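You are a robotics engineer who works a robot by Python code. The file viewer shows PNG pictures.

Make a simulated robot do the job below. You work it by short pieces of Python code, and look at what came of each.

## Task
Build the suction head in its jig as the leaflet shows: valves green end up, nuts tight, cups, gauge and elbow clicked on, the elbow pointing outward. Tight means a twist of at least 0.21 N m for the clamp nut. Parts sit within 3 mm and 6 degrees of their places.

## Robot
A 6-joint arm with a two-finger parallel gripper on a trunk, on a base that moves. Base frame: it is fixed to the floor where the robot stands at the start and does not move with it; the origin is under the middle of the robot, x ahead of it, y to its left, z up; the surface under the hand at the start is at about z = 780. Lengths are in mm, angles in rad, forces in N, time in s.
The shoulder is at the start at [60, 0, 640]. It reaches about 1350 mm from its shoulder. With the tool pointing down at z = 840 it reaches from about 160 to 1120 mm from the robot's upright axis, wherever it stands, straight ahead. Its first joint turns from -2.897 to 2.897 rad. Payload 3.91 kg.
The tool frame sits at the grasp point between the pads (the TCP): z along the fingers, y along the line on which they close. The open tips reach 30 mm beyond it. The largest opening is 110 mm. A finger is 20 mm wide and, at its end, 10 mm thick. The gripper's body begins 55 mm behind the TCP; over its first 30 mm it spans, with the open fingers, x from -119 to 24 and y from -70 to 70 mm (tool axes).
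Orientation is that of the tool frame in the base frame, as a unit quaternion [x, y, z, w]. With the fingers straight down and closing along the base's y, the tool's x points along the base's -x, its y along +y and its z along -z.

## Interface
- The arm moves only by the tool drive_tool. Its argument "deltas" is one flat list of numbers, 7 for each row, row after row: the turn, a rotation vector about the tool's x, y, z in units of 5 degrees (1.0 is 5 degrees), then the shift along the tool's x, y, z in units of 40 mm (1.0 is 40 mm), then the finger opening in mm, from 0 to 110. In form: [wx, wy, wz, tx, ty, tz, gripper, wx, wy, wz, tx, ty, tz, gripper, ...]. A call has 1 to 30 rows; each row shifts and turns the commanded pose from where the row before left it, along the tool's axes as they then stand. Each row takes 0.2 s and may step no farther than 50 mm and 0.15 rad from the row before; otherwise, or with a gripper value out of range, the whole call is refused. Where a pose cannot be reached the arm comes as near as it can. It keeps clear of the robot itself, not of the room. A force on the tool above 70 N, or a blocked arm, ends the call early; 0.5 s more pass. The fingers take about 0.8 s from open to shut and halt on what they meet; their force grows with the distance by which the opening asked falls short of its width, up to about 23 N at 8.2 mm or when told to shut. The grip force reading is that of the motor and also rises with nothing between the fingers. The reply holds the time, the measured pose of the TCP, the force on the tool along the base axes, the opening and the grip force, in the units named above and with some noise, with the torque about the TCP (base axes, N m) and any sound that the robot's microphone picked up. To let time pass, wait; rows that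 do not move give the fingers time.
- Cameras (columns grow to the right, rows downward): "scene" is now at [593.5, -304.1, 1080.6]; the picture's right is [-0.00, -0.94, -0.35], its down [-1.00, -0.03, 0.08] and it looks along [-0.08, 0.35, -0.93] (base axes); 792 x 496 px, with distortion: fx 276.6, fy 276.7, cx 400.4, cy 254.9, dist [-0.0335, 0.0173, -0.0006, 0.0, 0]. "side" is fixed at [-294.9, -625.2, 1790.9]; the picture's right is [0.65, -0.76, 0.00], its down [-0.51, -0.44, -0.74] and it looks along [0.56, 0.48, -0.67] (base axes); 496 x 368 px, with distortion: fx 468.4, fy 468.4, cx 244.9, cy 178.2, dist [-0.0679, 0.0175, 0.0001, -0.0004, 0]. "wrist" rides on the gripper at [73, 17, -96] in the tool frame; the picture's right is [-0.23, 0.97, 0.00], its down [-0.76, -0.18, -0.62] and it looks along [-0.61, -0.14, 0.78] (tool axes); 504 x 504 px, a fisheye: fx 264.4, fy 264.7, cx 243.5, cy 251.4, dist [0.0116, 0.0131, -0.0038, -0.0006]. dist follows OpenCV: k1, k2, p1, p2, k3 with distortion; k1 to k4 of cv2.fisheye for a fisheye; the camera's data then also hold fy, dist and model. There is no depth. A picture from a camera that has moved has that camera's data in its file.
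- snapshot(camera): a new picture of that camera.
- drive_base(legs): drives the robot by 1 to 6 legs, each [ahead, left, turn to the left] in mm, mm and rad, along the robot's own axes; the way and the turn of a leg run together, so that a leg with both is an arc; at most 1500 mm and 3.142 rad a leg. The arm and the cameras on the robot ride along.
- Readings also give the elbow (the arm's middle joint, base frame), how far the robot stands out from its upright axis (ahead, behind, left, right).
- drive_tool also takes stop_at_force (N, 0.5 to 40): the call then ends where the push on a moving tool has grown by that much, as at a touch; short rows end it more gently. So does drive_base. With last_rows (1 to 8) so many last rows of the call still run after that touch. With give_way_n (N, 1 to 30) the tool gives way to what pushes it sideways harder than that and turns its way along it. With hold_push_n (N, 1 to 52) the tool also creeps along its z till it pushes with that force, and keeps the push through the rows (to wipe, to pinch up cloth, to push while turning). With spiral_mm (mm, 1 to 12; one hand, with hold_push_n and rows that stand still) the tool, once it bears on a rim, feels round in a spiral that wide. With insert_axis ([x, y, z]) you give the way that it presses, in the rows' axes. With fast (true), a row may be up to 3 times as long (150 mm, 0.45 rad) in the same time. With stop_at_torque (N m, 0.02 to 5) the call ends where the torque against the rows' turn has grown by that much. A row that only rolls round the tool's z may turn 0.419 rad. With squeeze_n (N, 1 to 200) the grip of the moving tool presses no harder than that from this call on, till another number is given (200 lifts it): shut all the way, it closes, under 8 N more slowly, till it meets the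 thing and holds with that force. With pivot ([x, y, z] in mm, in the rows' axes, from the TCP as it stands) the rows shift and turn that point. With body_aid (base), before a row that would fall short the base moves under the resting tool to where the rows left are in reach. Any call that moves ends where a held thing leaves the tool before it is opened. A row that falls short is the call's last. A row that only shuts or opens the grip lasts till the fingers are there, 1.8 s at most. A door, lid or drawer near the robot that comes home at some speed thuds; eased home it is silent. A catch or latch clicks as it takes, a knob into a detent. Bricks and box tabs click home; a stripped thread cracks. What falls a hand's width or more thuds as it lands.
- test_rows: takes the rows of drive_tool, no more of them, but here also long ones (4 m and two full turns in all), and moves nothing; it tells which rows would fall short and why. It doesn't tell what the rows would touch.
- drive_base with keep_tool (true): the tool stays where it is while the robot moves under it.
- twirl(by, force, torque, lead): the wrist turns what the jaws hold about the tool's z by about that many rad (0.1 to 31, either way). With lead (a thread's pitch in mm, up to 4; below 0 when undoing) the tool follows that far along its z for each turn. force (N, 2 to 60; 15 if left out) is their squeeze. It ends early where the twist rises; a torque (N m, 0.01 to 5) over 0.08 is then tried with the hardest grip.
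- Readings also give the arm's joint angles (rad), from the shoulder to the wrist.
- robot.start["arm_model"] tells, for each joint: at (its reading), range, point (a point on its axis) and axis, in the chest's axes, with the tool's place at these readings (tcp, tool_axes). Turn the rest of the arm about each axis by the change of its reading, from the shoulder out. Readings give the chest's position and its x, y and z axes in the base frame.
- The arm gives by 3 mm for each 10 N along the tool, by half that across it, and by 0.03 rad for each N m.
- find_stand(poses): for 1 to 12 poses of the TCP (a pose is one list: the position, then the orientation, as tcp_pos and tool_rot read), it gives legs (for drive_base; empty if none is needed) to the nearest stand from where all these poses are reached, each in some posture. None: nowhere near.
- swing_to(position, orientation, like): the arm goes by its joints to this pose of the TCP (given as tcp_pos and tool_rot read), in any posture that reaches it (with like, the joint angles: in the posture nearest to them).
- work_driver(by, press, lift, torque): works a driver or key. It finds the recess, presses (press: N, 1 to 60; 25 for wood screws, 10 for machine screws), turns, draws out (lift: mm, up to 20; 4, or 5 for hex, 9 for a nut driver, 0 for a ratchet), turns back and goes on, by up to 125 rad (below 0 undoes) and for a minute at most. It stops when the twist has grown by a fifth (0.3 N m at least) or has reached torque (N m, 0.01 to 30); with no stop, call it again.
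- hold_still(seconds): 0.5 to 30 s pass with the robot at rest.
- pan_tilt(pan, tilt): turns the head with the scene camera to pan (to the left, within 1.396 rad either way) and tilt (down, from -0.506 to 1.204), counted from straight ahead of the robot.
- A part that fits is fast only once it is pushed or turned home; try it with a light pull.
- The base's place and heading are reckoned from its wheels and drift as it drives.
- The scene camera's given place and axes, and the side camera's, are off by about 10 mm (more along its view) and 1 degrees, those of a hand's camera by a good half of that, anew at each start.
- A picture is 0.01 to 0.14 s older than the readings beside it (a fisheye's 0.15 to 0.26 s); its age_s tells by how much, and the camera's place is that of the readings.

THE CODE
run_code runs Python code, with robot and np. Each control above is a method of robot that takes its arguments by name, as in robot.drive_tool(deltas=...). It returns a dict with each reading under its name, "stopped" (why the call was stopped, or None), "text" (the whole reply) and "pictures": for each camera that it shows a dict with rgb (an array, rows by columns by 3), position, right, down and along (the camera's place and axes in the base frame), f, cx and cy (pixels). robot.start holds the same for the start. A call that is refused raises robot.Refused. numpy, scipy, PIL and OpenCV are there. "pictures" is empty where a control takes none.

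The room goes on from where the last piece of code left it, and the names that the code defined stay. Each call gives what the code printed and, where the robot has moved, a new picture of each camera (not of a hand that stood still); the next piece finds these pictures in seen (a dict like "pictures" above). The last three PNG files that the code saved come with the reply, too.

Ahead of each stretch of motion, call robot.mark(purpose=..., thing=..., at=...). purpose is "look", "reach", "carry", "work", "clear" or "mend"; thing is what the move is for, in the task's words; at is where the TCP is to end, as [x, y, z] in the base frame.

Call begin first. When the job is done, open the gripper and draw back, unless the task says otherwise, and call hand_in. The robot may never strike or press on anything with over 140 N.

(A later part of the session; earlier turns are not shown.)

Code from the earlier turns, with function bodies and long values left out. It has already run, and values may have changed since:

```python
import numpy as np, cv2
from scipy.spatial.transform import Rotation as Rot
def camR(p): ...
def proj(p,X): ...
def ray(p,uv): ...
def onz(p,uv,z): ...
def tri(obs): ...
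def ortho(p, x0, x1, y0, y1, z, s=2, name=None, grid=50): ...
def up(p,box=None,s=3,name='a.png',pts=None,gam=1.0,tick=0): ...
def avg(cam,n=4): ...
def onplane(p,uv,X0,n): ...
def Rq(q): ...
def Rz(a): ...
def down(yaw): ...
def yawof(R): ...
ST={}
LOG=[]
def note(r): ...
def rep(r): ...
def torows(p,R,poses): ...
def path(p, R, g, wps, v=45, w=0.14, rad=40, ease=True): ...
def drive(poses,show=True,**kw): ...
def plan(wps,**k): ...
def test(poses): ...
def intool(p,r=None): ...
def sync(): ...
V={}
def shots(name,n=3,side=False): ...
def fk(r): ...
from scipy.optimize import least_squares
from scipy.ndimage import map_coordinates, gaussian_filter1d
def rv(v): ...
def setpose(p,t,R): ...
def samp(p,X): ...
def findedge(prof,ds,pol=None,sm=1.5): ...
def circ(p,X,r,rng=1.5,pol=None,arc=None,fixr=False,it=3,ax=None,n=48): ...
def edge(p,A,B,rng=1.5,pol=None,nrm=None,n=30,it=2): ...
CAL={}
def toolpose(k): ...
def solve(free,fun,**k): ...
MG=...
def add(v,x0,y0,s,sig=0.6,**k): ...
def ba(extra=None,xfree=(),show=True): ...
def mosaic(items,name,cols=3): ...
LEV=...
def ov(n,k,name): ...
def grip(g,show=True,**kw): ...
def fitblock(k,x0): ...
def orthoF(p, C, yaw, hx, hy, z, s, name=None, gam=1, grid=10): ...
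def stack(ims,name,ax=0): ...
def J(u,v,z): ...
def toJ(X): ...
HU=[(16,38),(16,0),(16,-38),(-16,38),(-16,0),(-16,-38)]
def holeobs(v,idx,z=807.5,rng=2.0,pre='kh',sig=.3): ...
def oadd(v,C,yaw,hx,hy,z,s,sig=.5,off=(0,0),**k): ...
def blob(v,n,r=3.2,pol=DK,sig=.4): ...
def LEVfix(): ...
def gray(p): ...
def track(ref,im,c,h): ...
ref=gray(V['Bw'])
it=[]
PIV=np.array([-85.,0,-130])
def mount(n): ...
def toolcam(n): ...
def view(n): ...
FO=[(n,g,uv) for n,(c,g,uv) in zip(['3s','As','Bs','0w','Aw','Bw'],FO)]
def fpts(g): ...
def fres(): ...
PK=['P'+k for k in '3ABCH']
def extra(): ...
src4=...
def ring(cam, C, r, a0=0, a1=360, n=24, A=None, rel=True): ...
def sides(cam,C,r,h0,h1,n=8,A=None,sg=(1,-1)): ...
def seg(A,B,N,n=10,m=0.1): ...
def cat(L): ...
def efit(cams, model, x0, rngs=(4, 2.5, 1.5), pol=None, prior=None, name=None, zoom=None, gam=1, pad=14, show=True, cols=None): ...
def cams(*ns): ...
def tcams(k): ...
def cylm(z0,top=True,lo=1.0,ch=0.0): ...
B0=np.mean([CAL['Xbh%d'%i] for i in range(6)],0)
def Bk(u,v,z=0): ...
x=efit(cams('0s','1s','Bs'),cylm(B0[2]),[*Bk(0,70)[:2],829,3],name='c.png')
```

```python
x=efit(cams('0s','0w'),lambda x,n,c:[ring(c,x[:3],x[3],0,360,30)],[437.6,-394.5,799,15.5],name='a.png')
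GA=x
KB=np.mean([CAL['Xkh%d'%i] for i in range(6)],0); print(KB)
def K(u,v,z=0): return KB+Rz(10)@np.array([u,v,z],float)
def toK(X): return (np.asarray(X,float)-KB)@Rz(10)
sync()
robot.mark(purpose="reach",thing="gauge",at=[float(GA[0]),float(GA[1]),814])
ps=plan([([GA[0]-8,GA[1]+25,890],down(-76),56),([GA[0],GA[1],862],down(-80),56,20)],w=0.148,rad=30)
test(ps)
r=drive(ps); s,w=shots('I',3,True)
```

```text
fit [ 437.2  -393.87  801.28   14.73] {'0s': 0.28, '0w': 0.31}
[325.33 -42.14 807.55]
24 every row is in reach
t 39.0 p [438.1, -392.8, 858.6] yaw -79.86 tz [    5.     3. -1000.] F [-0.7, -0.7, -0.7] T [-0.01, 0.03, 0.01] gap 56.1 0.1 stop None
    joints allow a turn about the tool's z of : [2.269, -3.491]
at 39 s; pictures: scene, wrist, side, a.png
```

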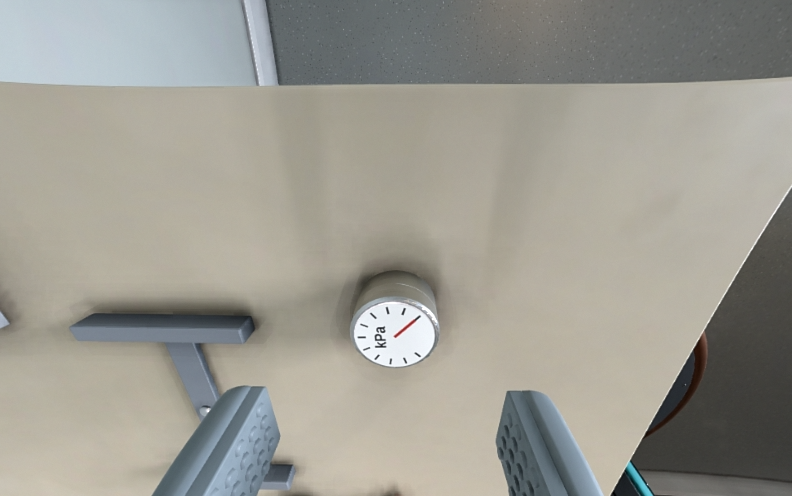

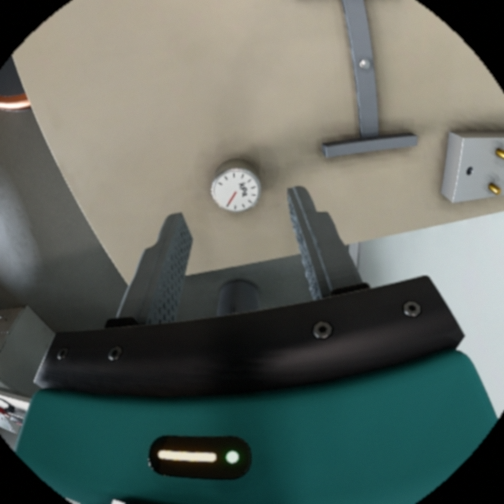

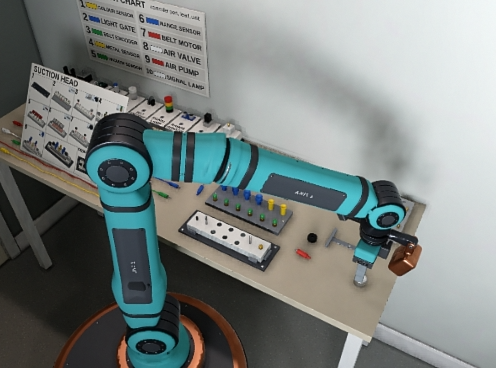

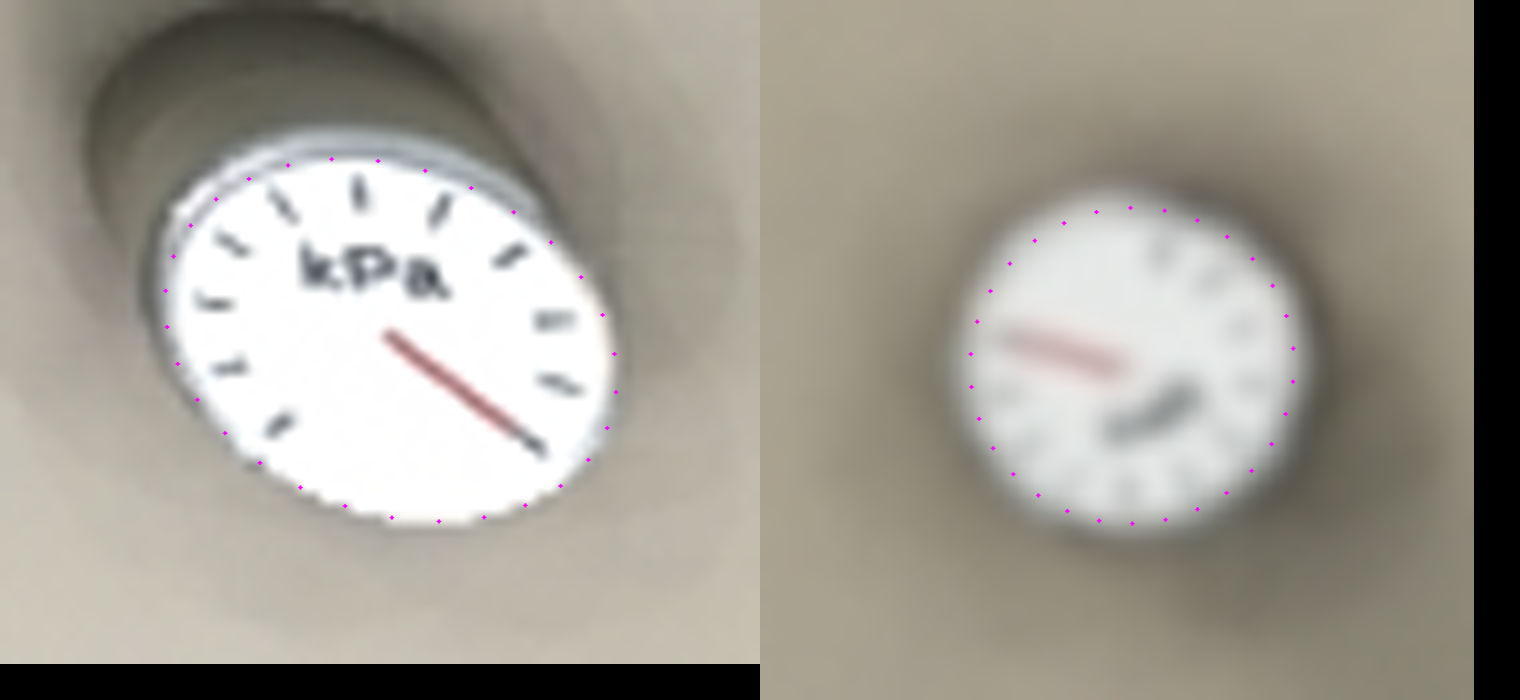

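```python
def gm(x,n,c):
    C=np.array([x[0],x[1],0])
    L=[ring(c,C+[0,0,x[2]],x[3],0,360,30)]
    if n[-1]=='s': L+=[ring(c,C+[0,0,x[4]],x[5],-70,70,14),sides(c,C,x[5],x[4]+1,x[2]-3,6)]
    return L
x=efit(cams('Is','Iw'),gm,[437.2,-393.9,801,14.7,780,16],name='a.png'); GA=x
stack([orthoF(view(v),x,10,22,22,x[2],16,grid=5) for v in ('Is','Iw')],'b.png',1)
```

```text
fit [ 437.9  -392.6   799.12   14.25  778.93   15.83] {'Is': 0.18, 'Iw': 0.51}
at 39 s; pictures: a.png, b.png
```

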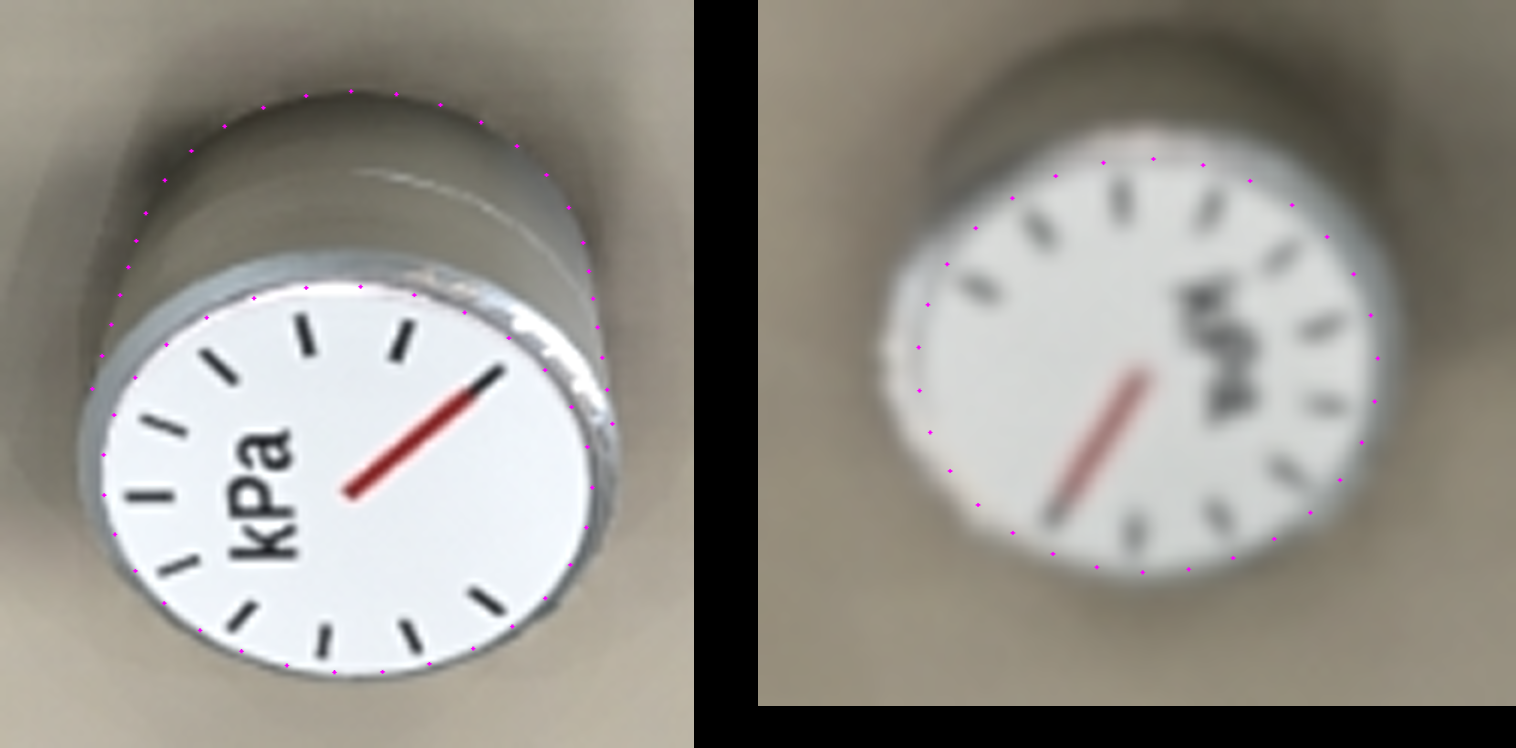

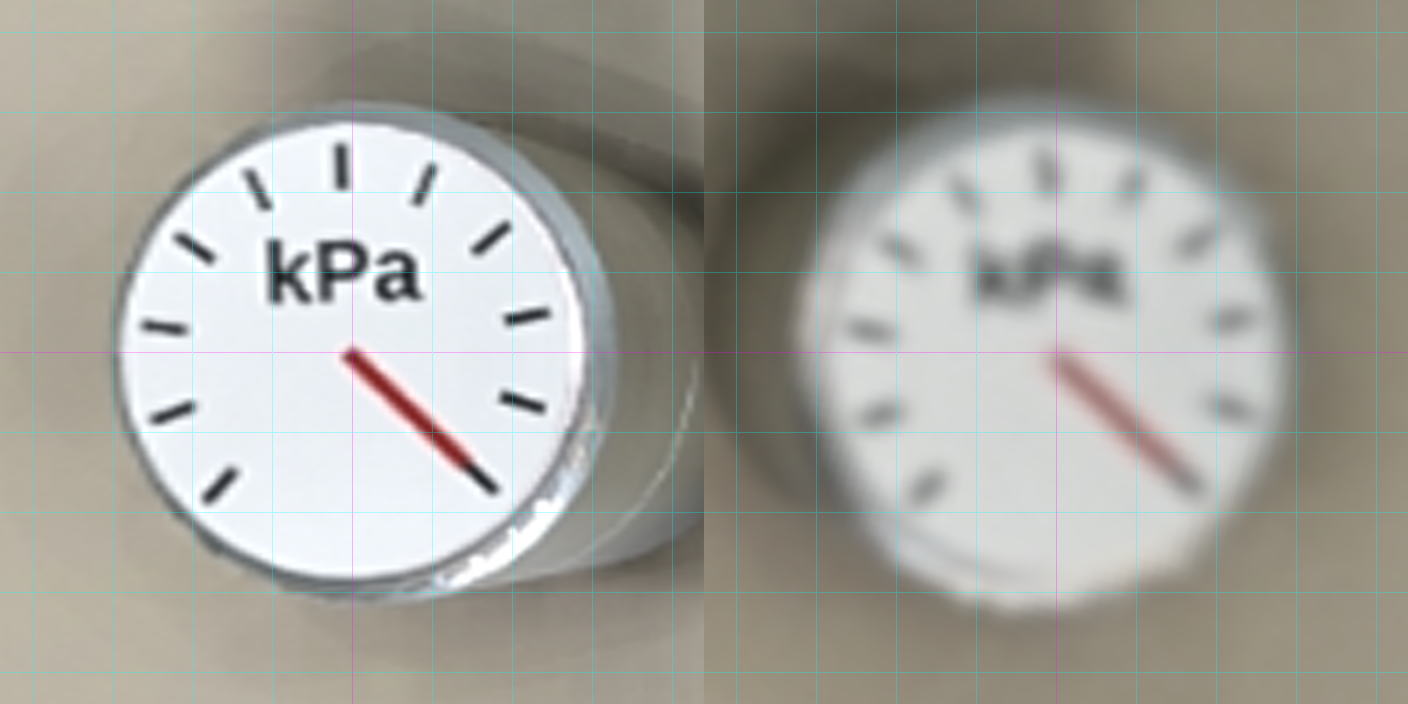

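```python
sync()
robot.mark(purpose="reach",thing="gauge",at=[float(GA[0]),float(GA[1]),815])
r=drive(plan([([GA[0],GA[1],815],down(-77),44,15)]))
r=grip(0)
if 28<r['finger_gap']<35:
    shots('J',2)
    sync(); p=ST['p']; N1=K(0,-102.5,0); GZ=p[2]-779.0
    robot.mark(purpose="carry",thing="gauge",at=[float(N1[0]),float(N1[1]),float(N1[2]+GZ)])
    r=drive(plan([([p[0],p[1],880],None,0,30),([N1[0],N1[1],892],down(-80),0),([N1[0],N1[1],N1[2]+GZ+18],None,0,12)],rad=30))
    shots('K',3,True)
```

```text
t 41.1 p [437.3, -392.9, 816.4] yaw -77.25 tz [   -4.     1. -1000.] F [0.6, 0.1, 0.5] T [0.0, 0.01, -0.03] gap 44.0 0.0 stop None
    joints allow a turn about the tool's z of : [2.443, -3.491]
t 41.7 p [436.5, -392.2, 818.1] yaw -77.25 tz [   -5.     4. -1000.] F [-0.2, 0.0, 0.3] T [-0.03, 0.0, -0.01] gap 30.5 23.2 stop None
    mean force : [0.0, -0.04, 0.41]
    joints allow a turn about the tool's z of : [2.443, -3.491]
t 43.5 p [403.8, -298.2, 880.8] yaw -78.07 tz [   -8.    -1. -1000.] F [0.3, -1.3, -0.7] T [0.12, 0.06, 0.01] gap 0.1 16.7 stop stopped in row 7: the held thing left the tool; the commanded pose is now the measured one
    joints allow a turn about the tool's z of : [2.269, -3.665]
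    stopped in row 7 : the held thing left the tool; the commanded pose is now the measured one
at 44 s; pictures: scene, wrist, side
```

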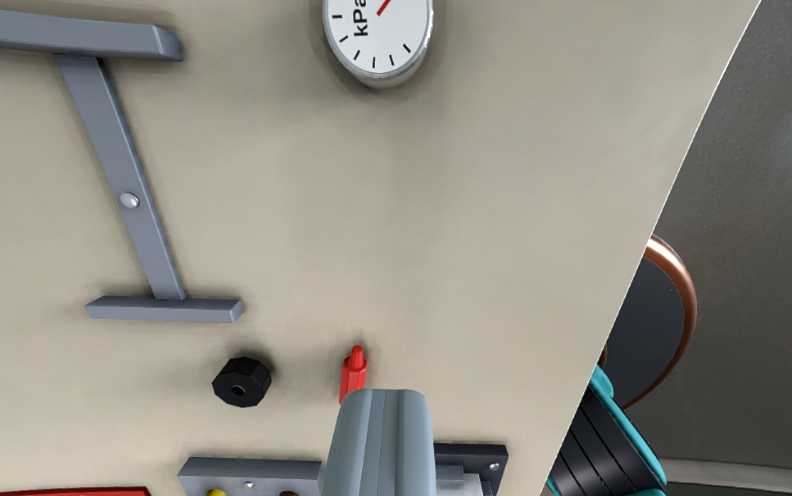

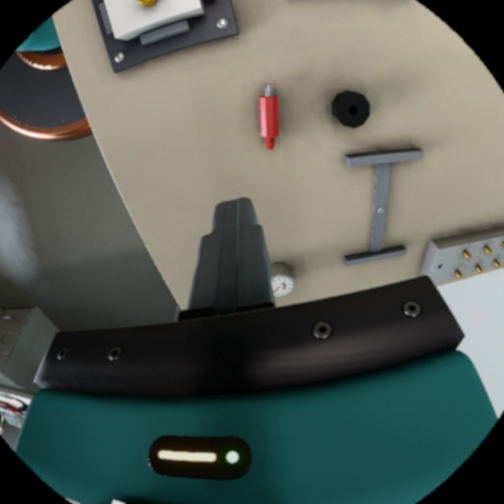

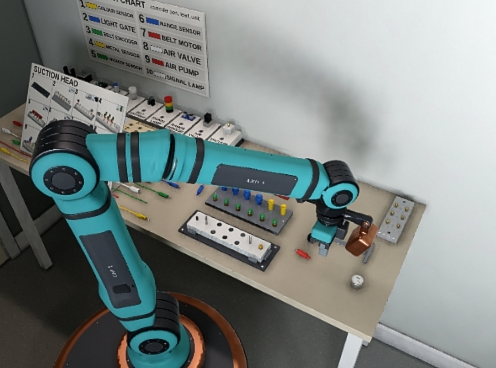

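```python
up(V['Js'],(200,150,600,496),3,'a.png',tick=20); up(V['Jw'],(150,140,330,340),6,'b.png',tick=20)
x=efit(cams('Js','Jw'),lambda x,n,c:[ring(c,x[:3],x[3],-70,70,30)],[437.9,-392.6,799.1,14.25],rngs=(6,3,2))
t,R=toolpose('J'); print(R.T@(x[:3]-t))
print(LOG[-1]['text'])
x=efit(cams('Ks'),lambda x,n,c:[ring(c,[x[0],x[1],799.1],14.25,-70,70,30,A=Rz(100),rel=False)],[*onz(view('Ks'),[378,10],799.1)[:2]],rngs=(8,4,2),name='c.png',pad=40)
```

```text
fit [ 438.48 -392.89  798.67   14.09] {'Js': 0.58, 'Jw': 0.73}
[-1.2   1.85 19.42]
time_s: 43.5
tcp_pos: [403.8, -298.2, 880.8]
tool_rot: [0.63, 0.777, -0.003, -0.003]
force: [0.3, -1.3, -0.7]
torque: [0.12, 0.06, 0.01]
finger_gap: 0.1
finger_force: 16.7
joint angles: [0.71, -0.209, 0.0, 2.124, -0.005, 1.229, 0.654]
elbow: [1.2, 48.8, 1228.2]
joints allow a turn about the tool's z of: [2.269, -3.665]
robot x, y, heading: [3.6, 0.4, -0.0]
stands out: [475.0, 305.0, 305.0, 416.0]
chest position: [62.7, -1.9, 639.8]
chest axes: [[1.0, 0.0, -0.003], [0.0, 1.0, 0.0019], [0.003, -0.0019, 1.0]]
head pan, tilt: [0.0, 0.419]
stopped in row 7: the held thing left the tool; the commanded pose is now the measured one
fit [ 427.1 -391.9] {'Ks': 0.1}
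at 44 s; pictures: a.png, b.png, c.png
```

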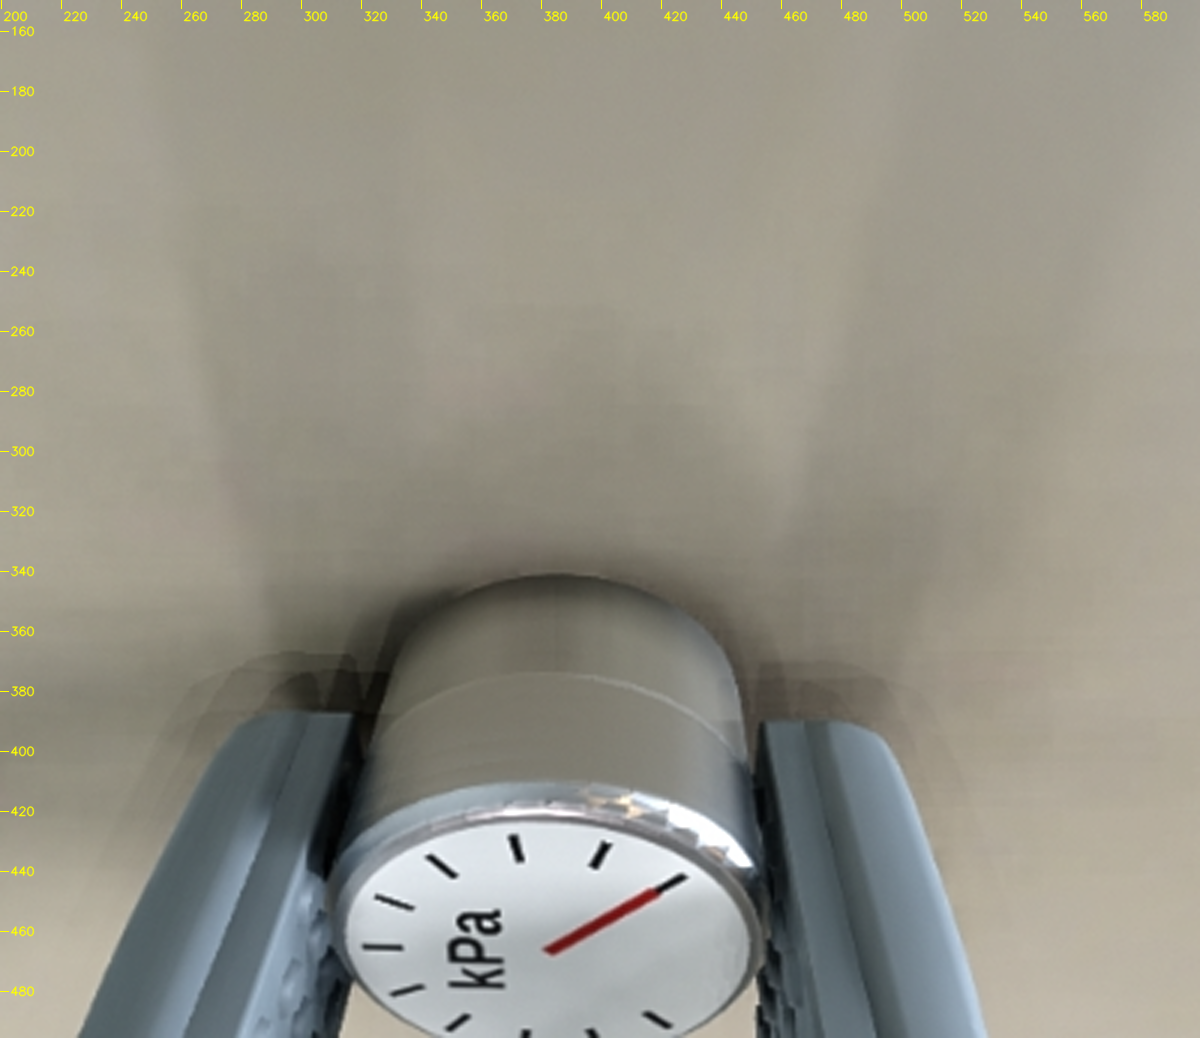

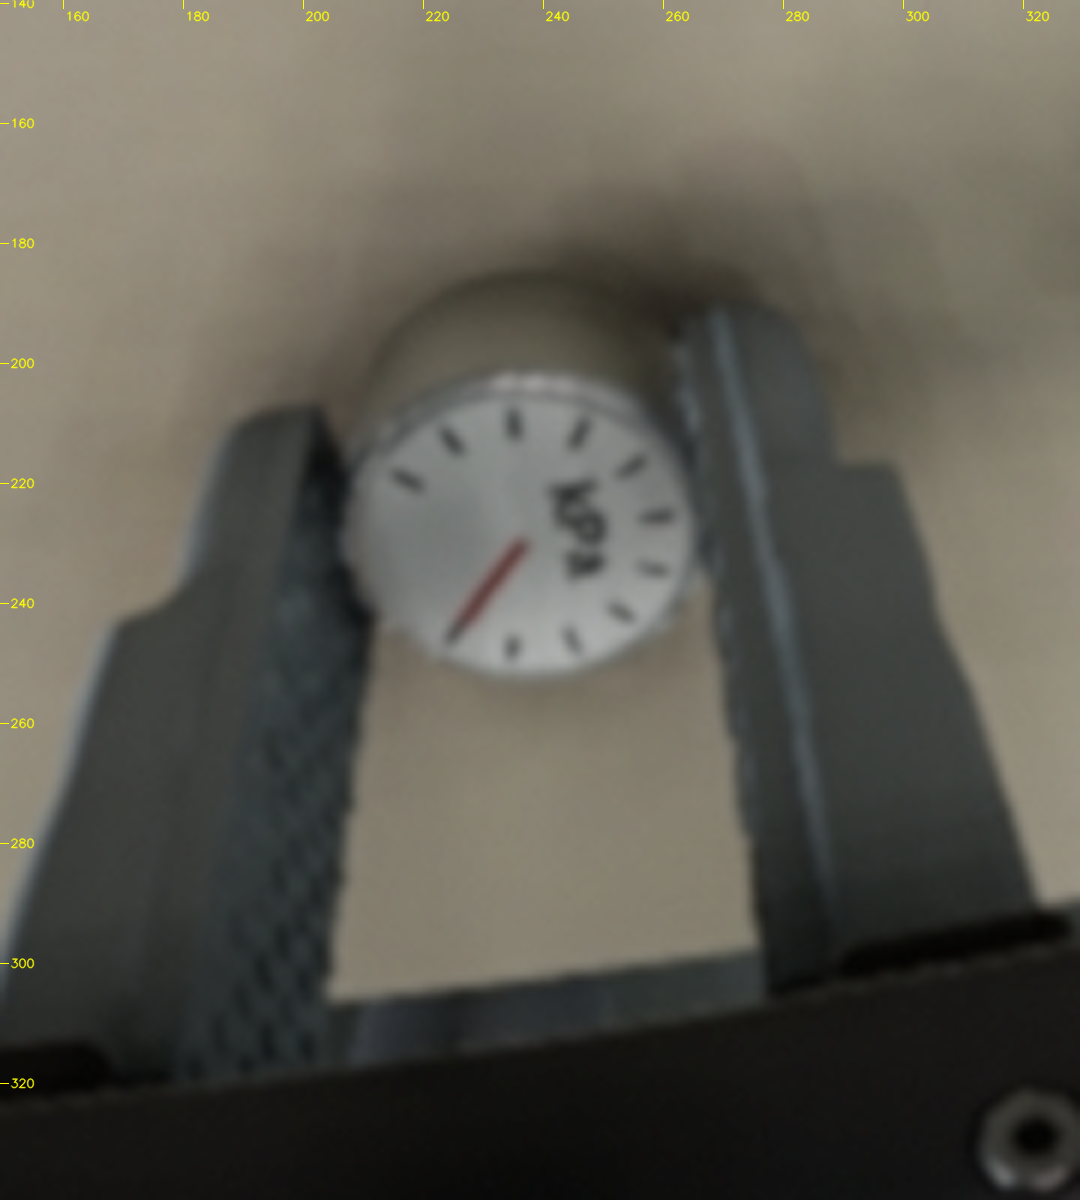

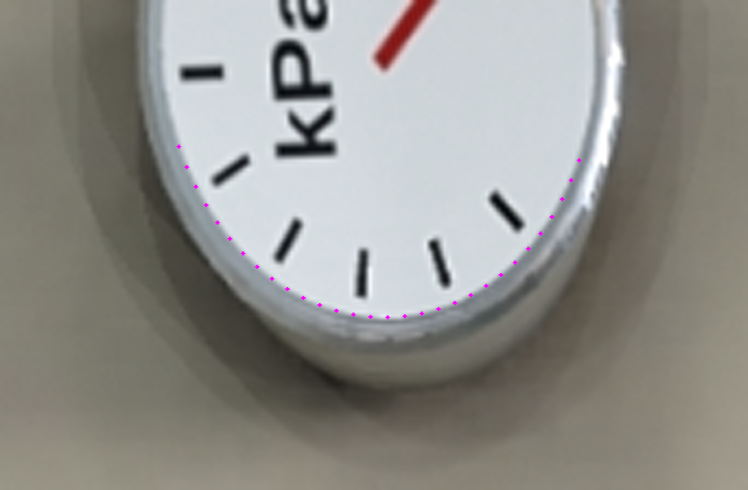

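```python
GA=np.array([427.1,-391.9,799.1])
robot.mark(purpose="mend",thing="gauge",at=[427.1,-391.9,812])
sync()
r=drive(plan([([GA[0],GA[1],868],down(-78),50),([GA[0],GA[1],830],None,48,25),([GA[0],GA[1],812],None,48,9)],rad=25))
shots('L',2)
def dial(x,n,c): return [ring(c,x[:3],14.25,-80,80,30)] if n[-1]=='s' else [ring(c,x[:3],14.25,0,360,30)]
x=efit(tcams('L'),dial,[0,0,13],rngs=(8,4,2),name='a.png',pad=50)
```

```text
t 45.7 p [426.9, -394.1, 812.3] yaw -77.98 tz [    3.    -3. -1000.] F [-0.8, -0.1, 0.7] T [0.0, 0.01, 0.0] gap 48.4 0.0 stop None
    joints allow a turn about the tool's z of : [2.443, -3.491]
fit [ 2.72  0.08 14.26] {'Ls': 1.15, 'Lw': 0.61}
at 46 s; pictures: scene, wrist, side, a.png
```

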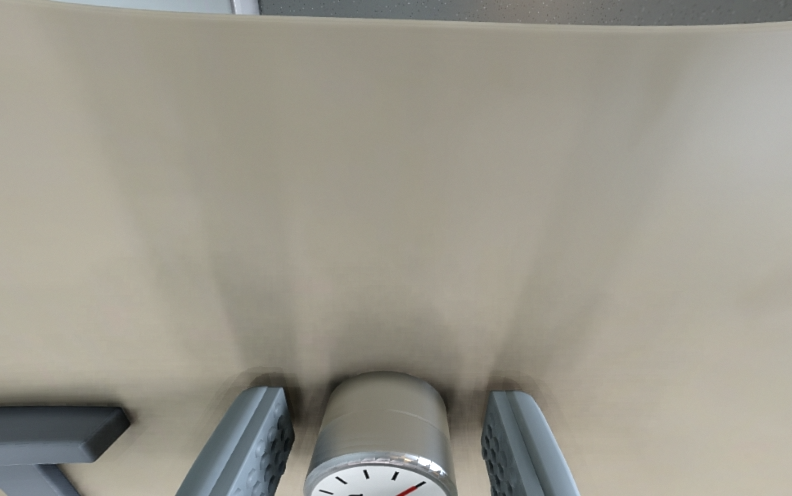

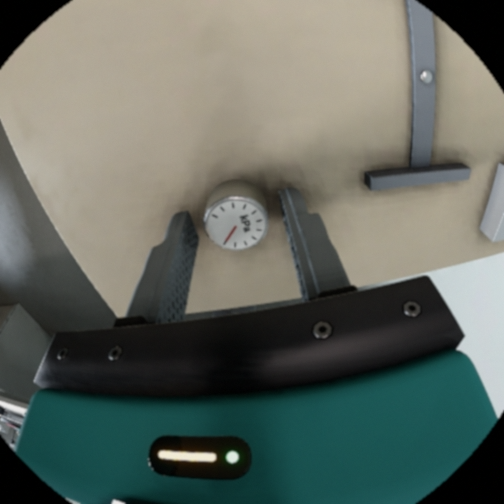

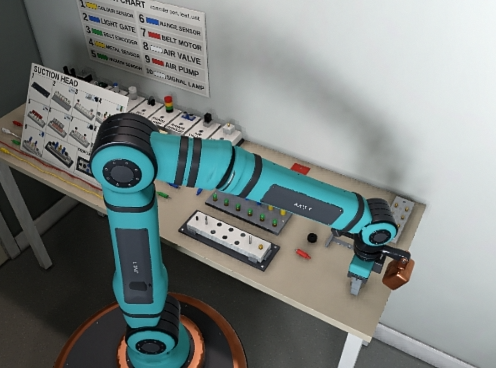

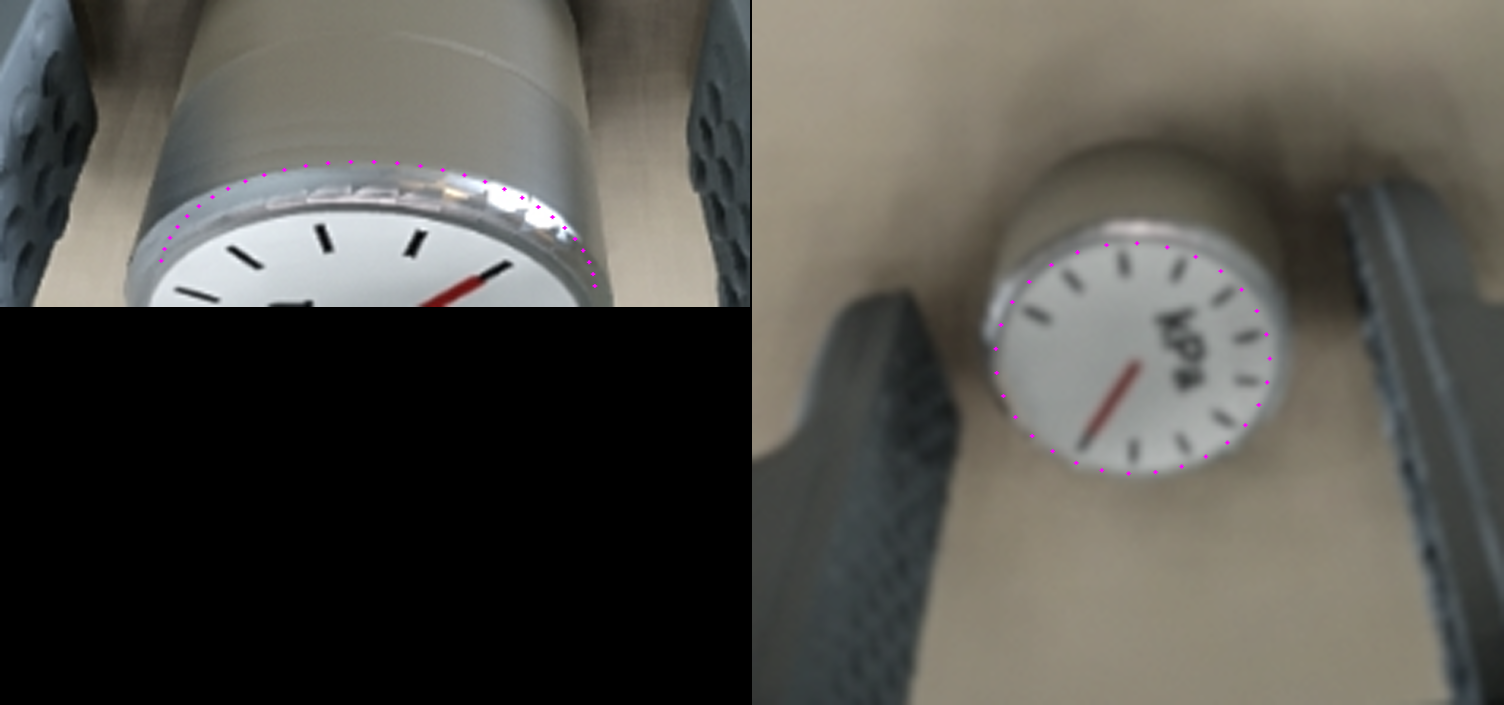

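```python
def step(d,g=None,w=(0,0,0)): return [*(np.array(w)/5.),*(np.array(d)/40.),ST['g'] if g is None else g]
def raw(rows,show=True,**kw):
    rows=[float(v) for v in np.ravel(rows)]
    r=note(robot.drive_tool(deltas=rows,**kw))
    for q in np.reshape(rows,(-1,7)):
        ST['cp']=ST['cp']+ST['cR']@(q[3:6]*40); ST['cR']=ST['cR']@rv(np.radians(q[:3]*5)); ST['g']=q[6]
    if show: rep(r)
    return r
r=raw([step([1.8,0,0.5],40),step([0,0,0],0)])
shots('M',2)
r=raw([step([0,0,-3]),step([0,0,-6]),step([0,0,-8])])
shots('N',2); print(ST['cp'])
mosaic([((V[n],b,4),{}) for n,b in [('Ms',(290,330,490,496)),('Ns',(290,330,490,496)),('Mw',(140,150,340,316)),('Nw',(140,150,340,316))]],'a.png',2)
```

```text
t 46.5 p [427.8, -392.1, 812.3] yaw -77.98 tz [    2.    -1. -1000.] F [-0.5, -0.3, 0.8] T [0.0, -0.01, 0.0] gap 30.9 23.2 stop None
    joints allow a turn about the tool's z of : [2.443, -3.491]
t 47.5 p [426.6, -390.9, 830.7] yaw -77.98 tz [    2.    -1. -1000.] F [0.4, 0.2, -0.3] T [0.0, -0.03, 0.01] gap 30.9 23.3 stop None
    joints allow a turn about the tool's z of : [2.443, -3.491]
[ 426.73 -390.14  828.5 ]
at 48 s; pictures: scene, wrist, side, a.png
```

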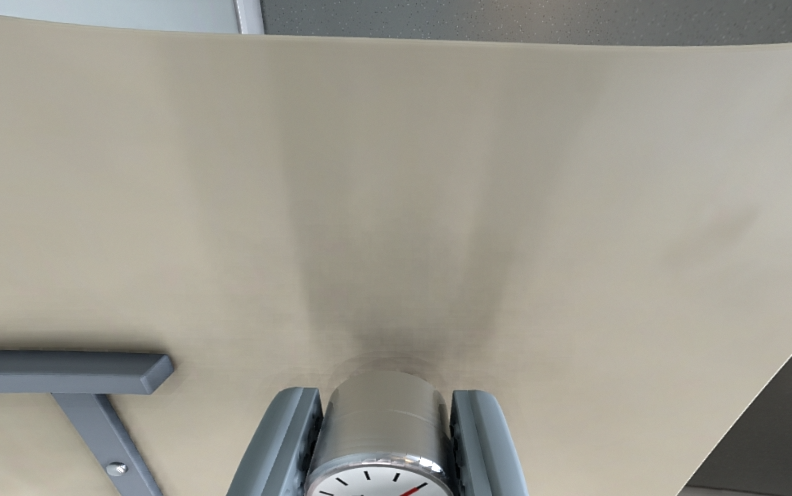

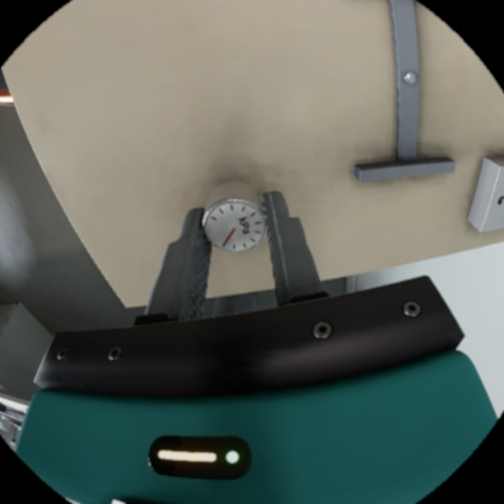

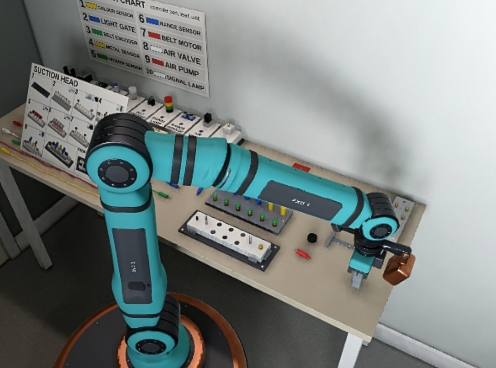

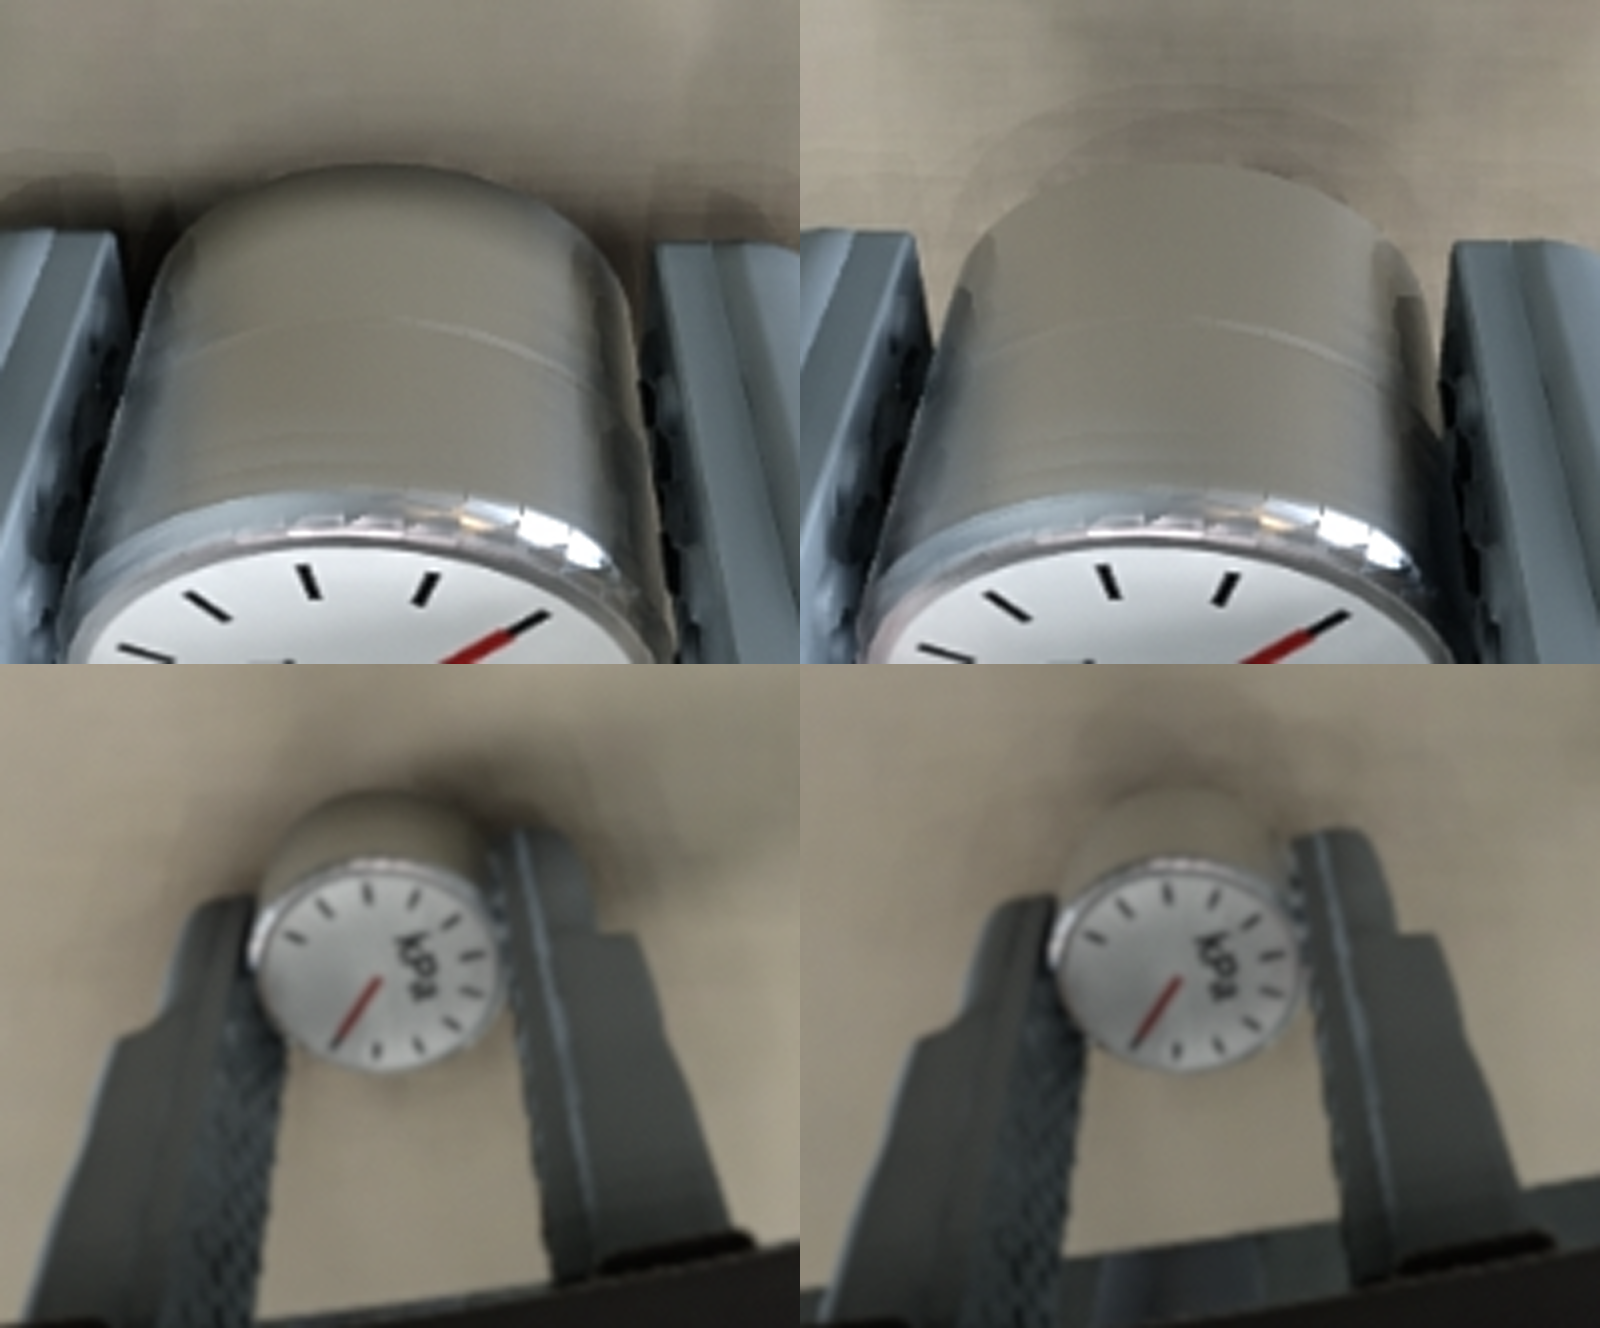

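```python
s_=open('h2.py').read()
s_=s_.replace("N=int(np.ceil(tot+1.0)); wt=np.ones(N); wt[0]=wt[-1]=0.5","N=max(4,int(np.ceil(tot+1.7))); wt=np.ones(N); wt[0]=0.5; wt[-2]=0.6; wt[-1]=0.2")
i0=s_.index('def path'); i1=s_.index('def drive'); exec(s_[i0:i1])
N1=K(0,-102.5,0); print(N1)
robot.mark(purpose="carry",thing="gauge",at=[float(N1[0]),float(N1[1]),841])
r=drive(plan([([410,-340,872],None,0,35),([N1[0],N1[1],880],down(-80),0,40),([N1[0],N1[1],858],None,0,10)],rad=30))
shots('O',3,True)
def gnm(x,n,c):
    return dial(x,n,c)
xg=efit(tcams('O'),lambda x,n,c:[ring(c,x[:3],14.25,-60,60,30)] if n[-1]=='s' else [ring(c,x[:3],14.25,0,360,30)],[1.5,.5,12.5],rngs=(3,2,1.5),name='a.png',pad=50)
t,R=toolpose('O')
up(view('Os'),(200,150,600,496),3,'b.png',pts=proj(view('Os'),np.concatenate([ring(view('Os'),N1+[0,0,h],5.45)[0] for h in (0,8.6)])))
up(view('Ow'),(100,0,380,280),4,'c.png',pts=proj(view('Ow'),np.concatenate([ring(view('Ow'),N1+[0,0,h],5.45)[0] for h in (0,8.6)]+[ring(view('Ow'),K(*h),7)[0] for h in HU])))
```

```text
[ 343.13 -143.08  807.55]
t 51.2 p [342.7, -146.2, 857.6] yaw -79.86 tz [    0.    -6. -1000.] F [-0.2, -0.5, 0.3] T [-0.01, -0.03, 0.02] gap 30.9 22.7 stop None
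    joints allow a turn about the tool's z of : [2.094, -3.84]
fit [ 2.67 -0.1  12.84] {'Os': 1.02, 'Ow': 0.45}
at 51 s; pictures: scene, wrist, side, a.png, b.png, c.png
```

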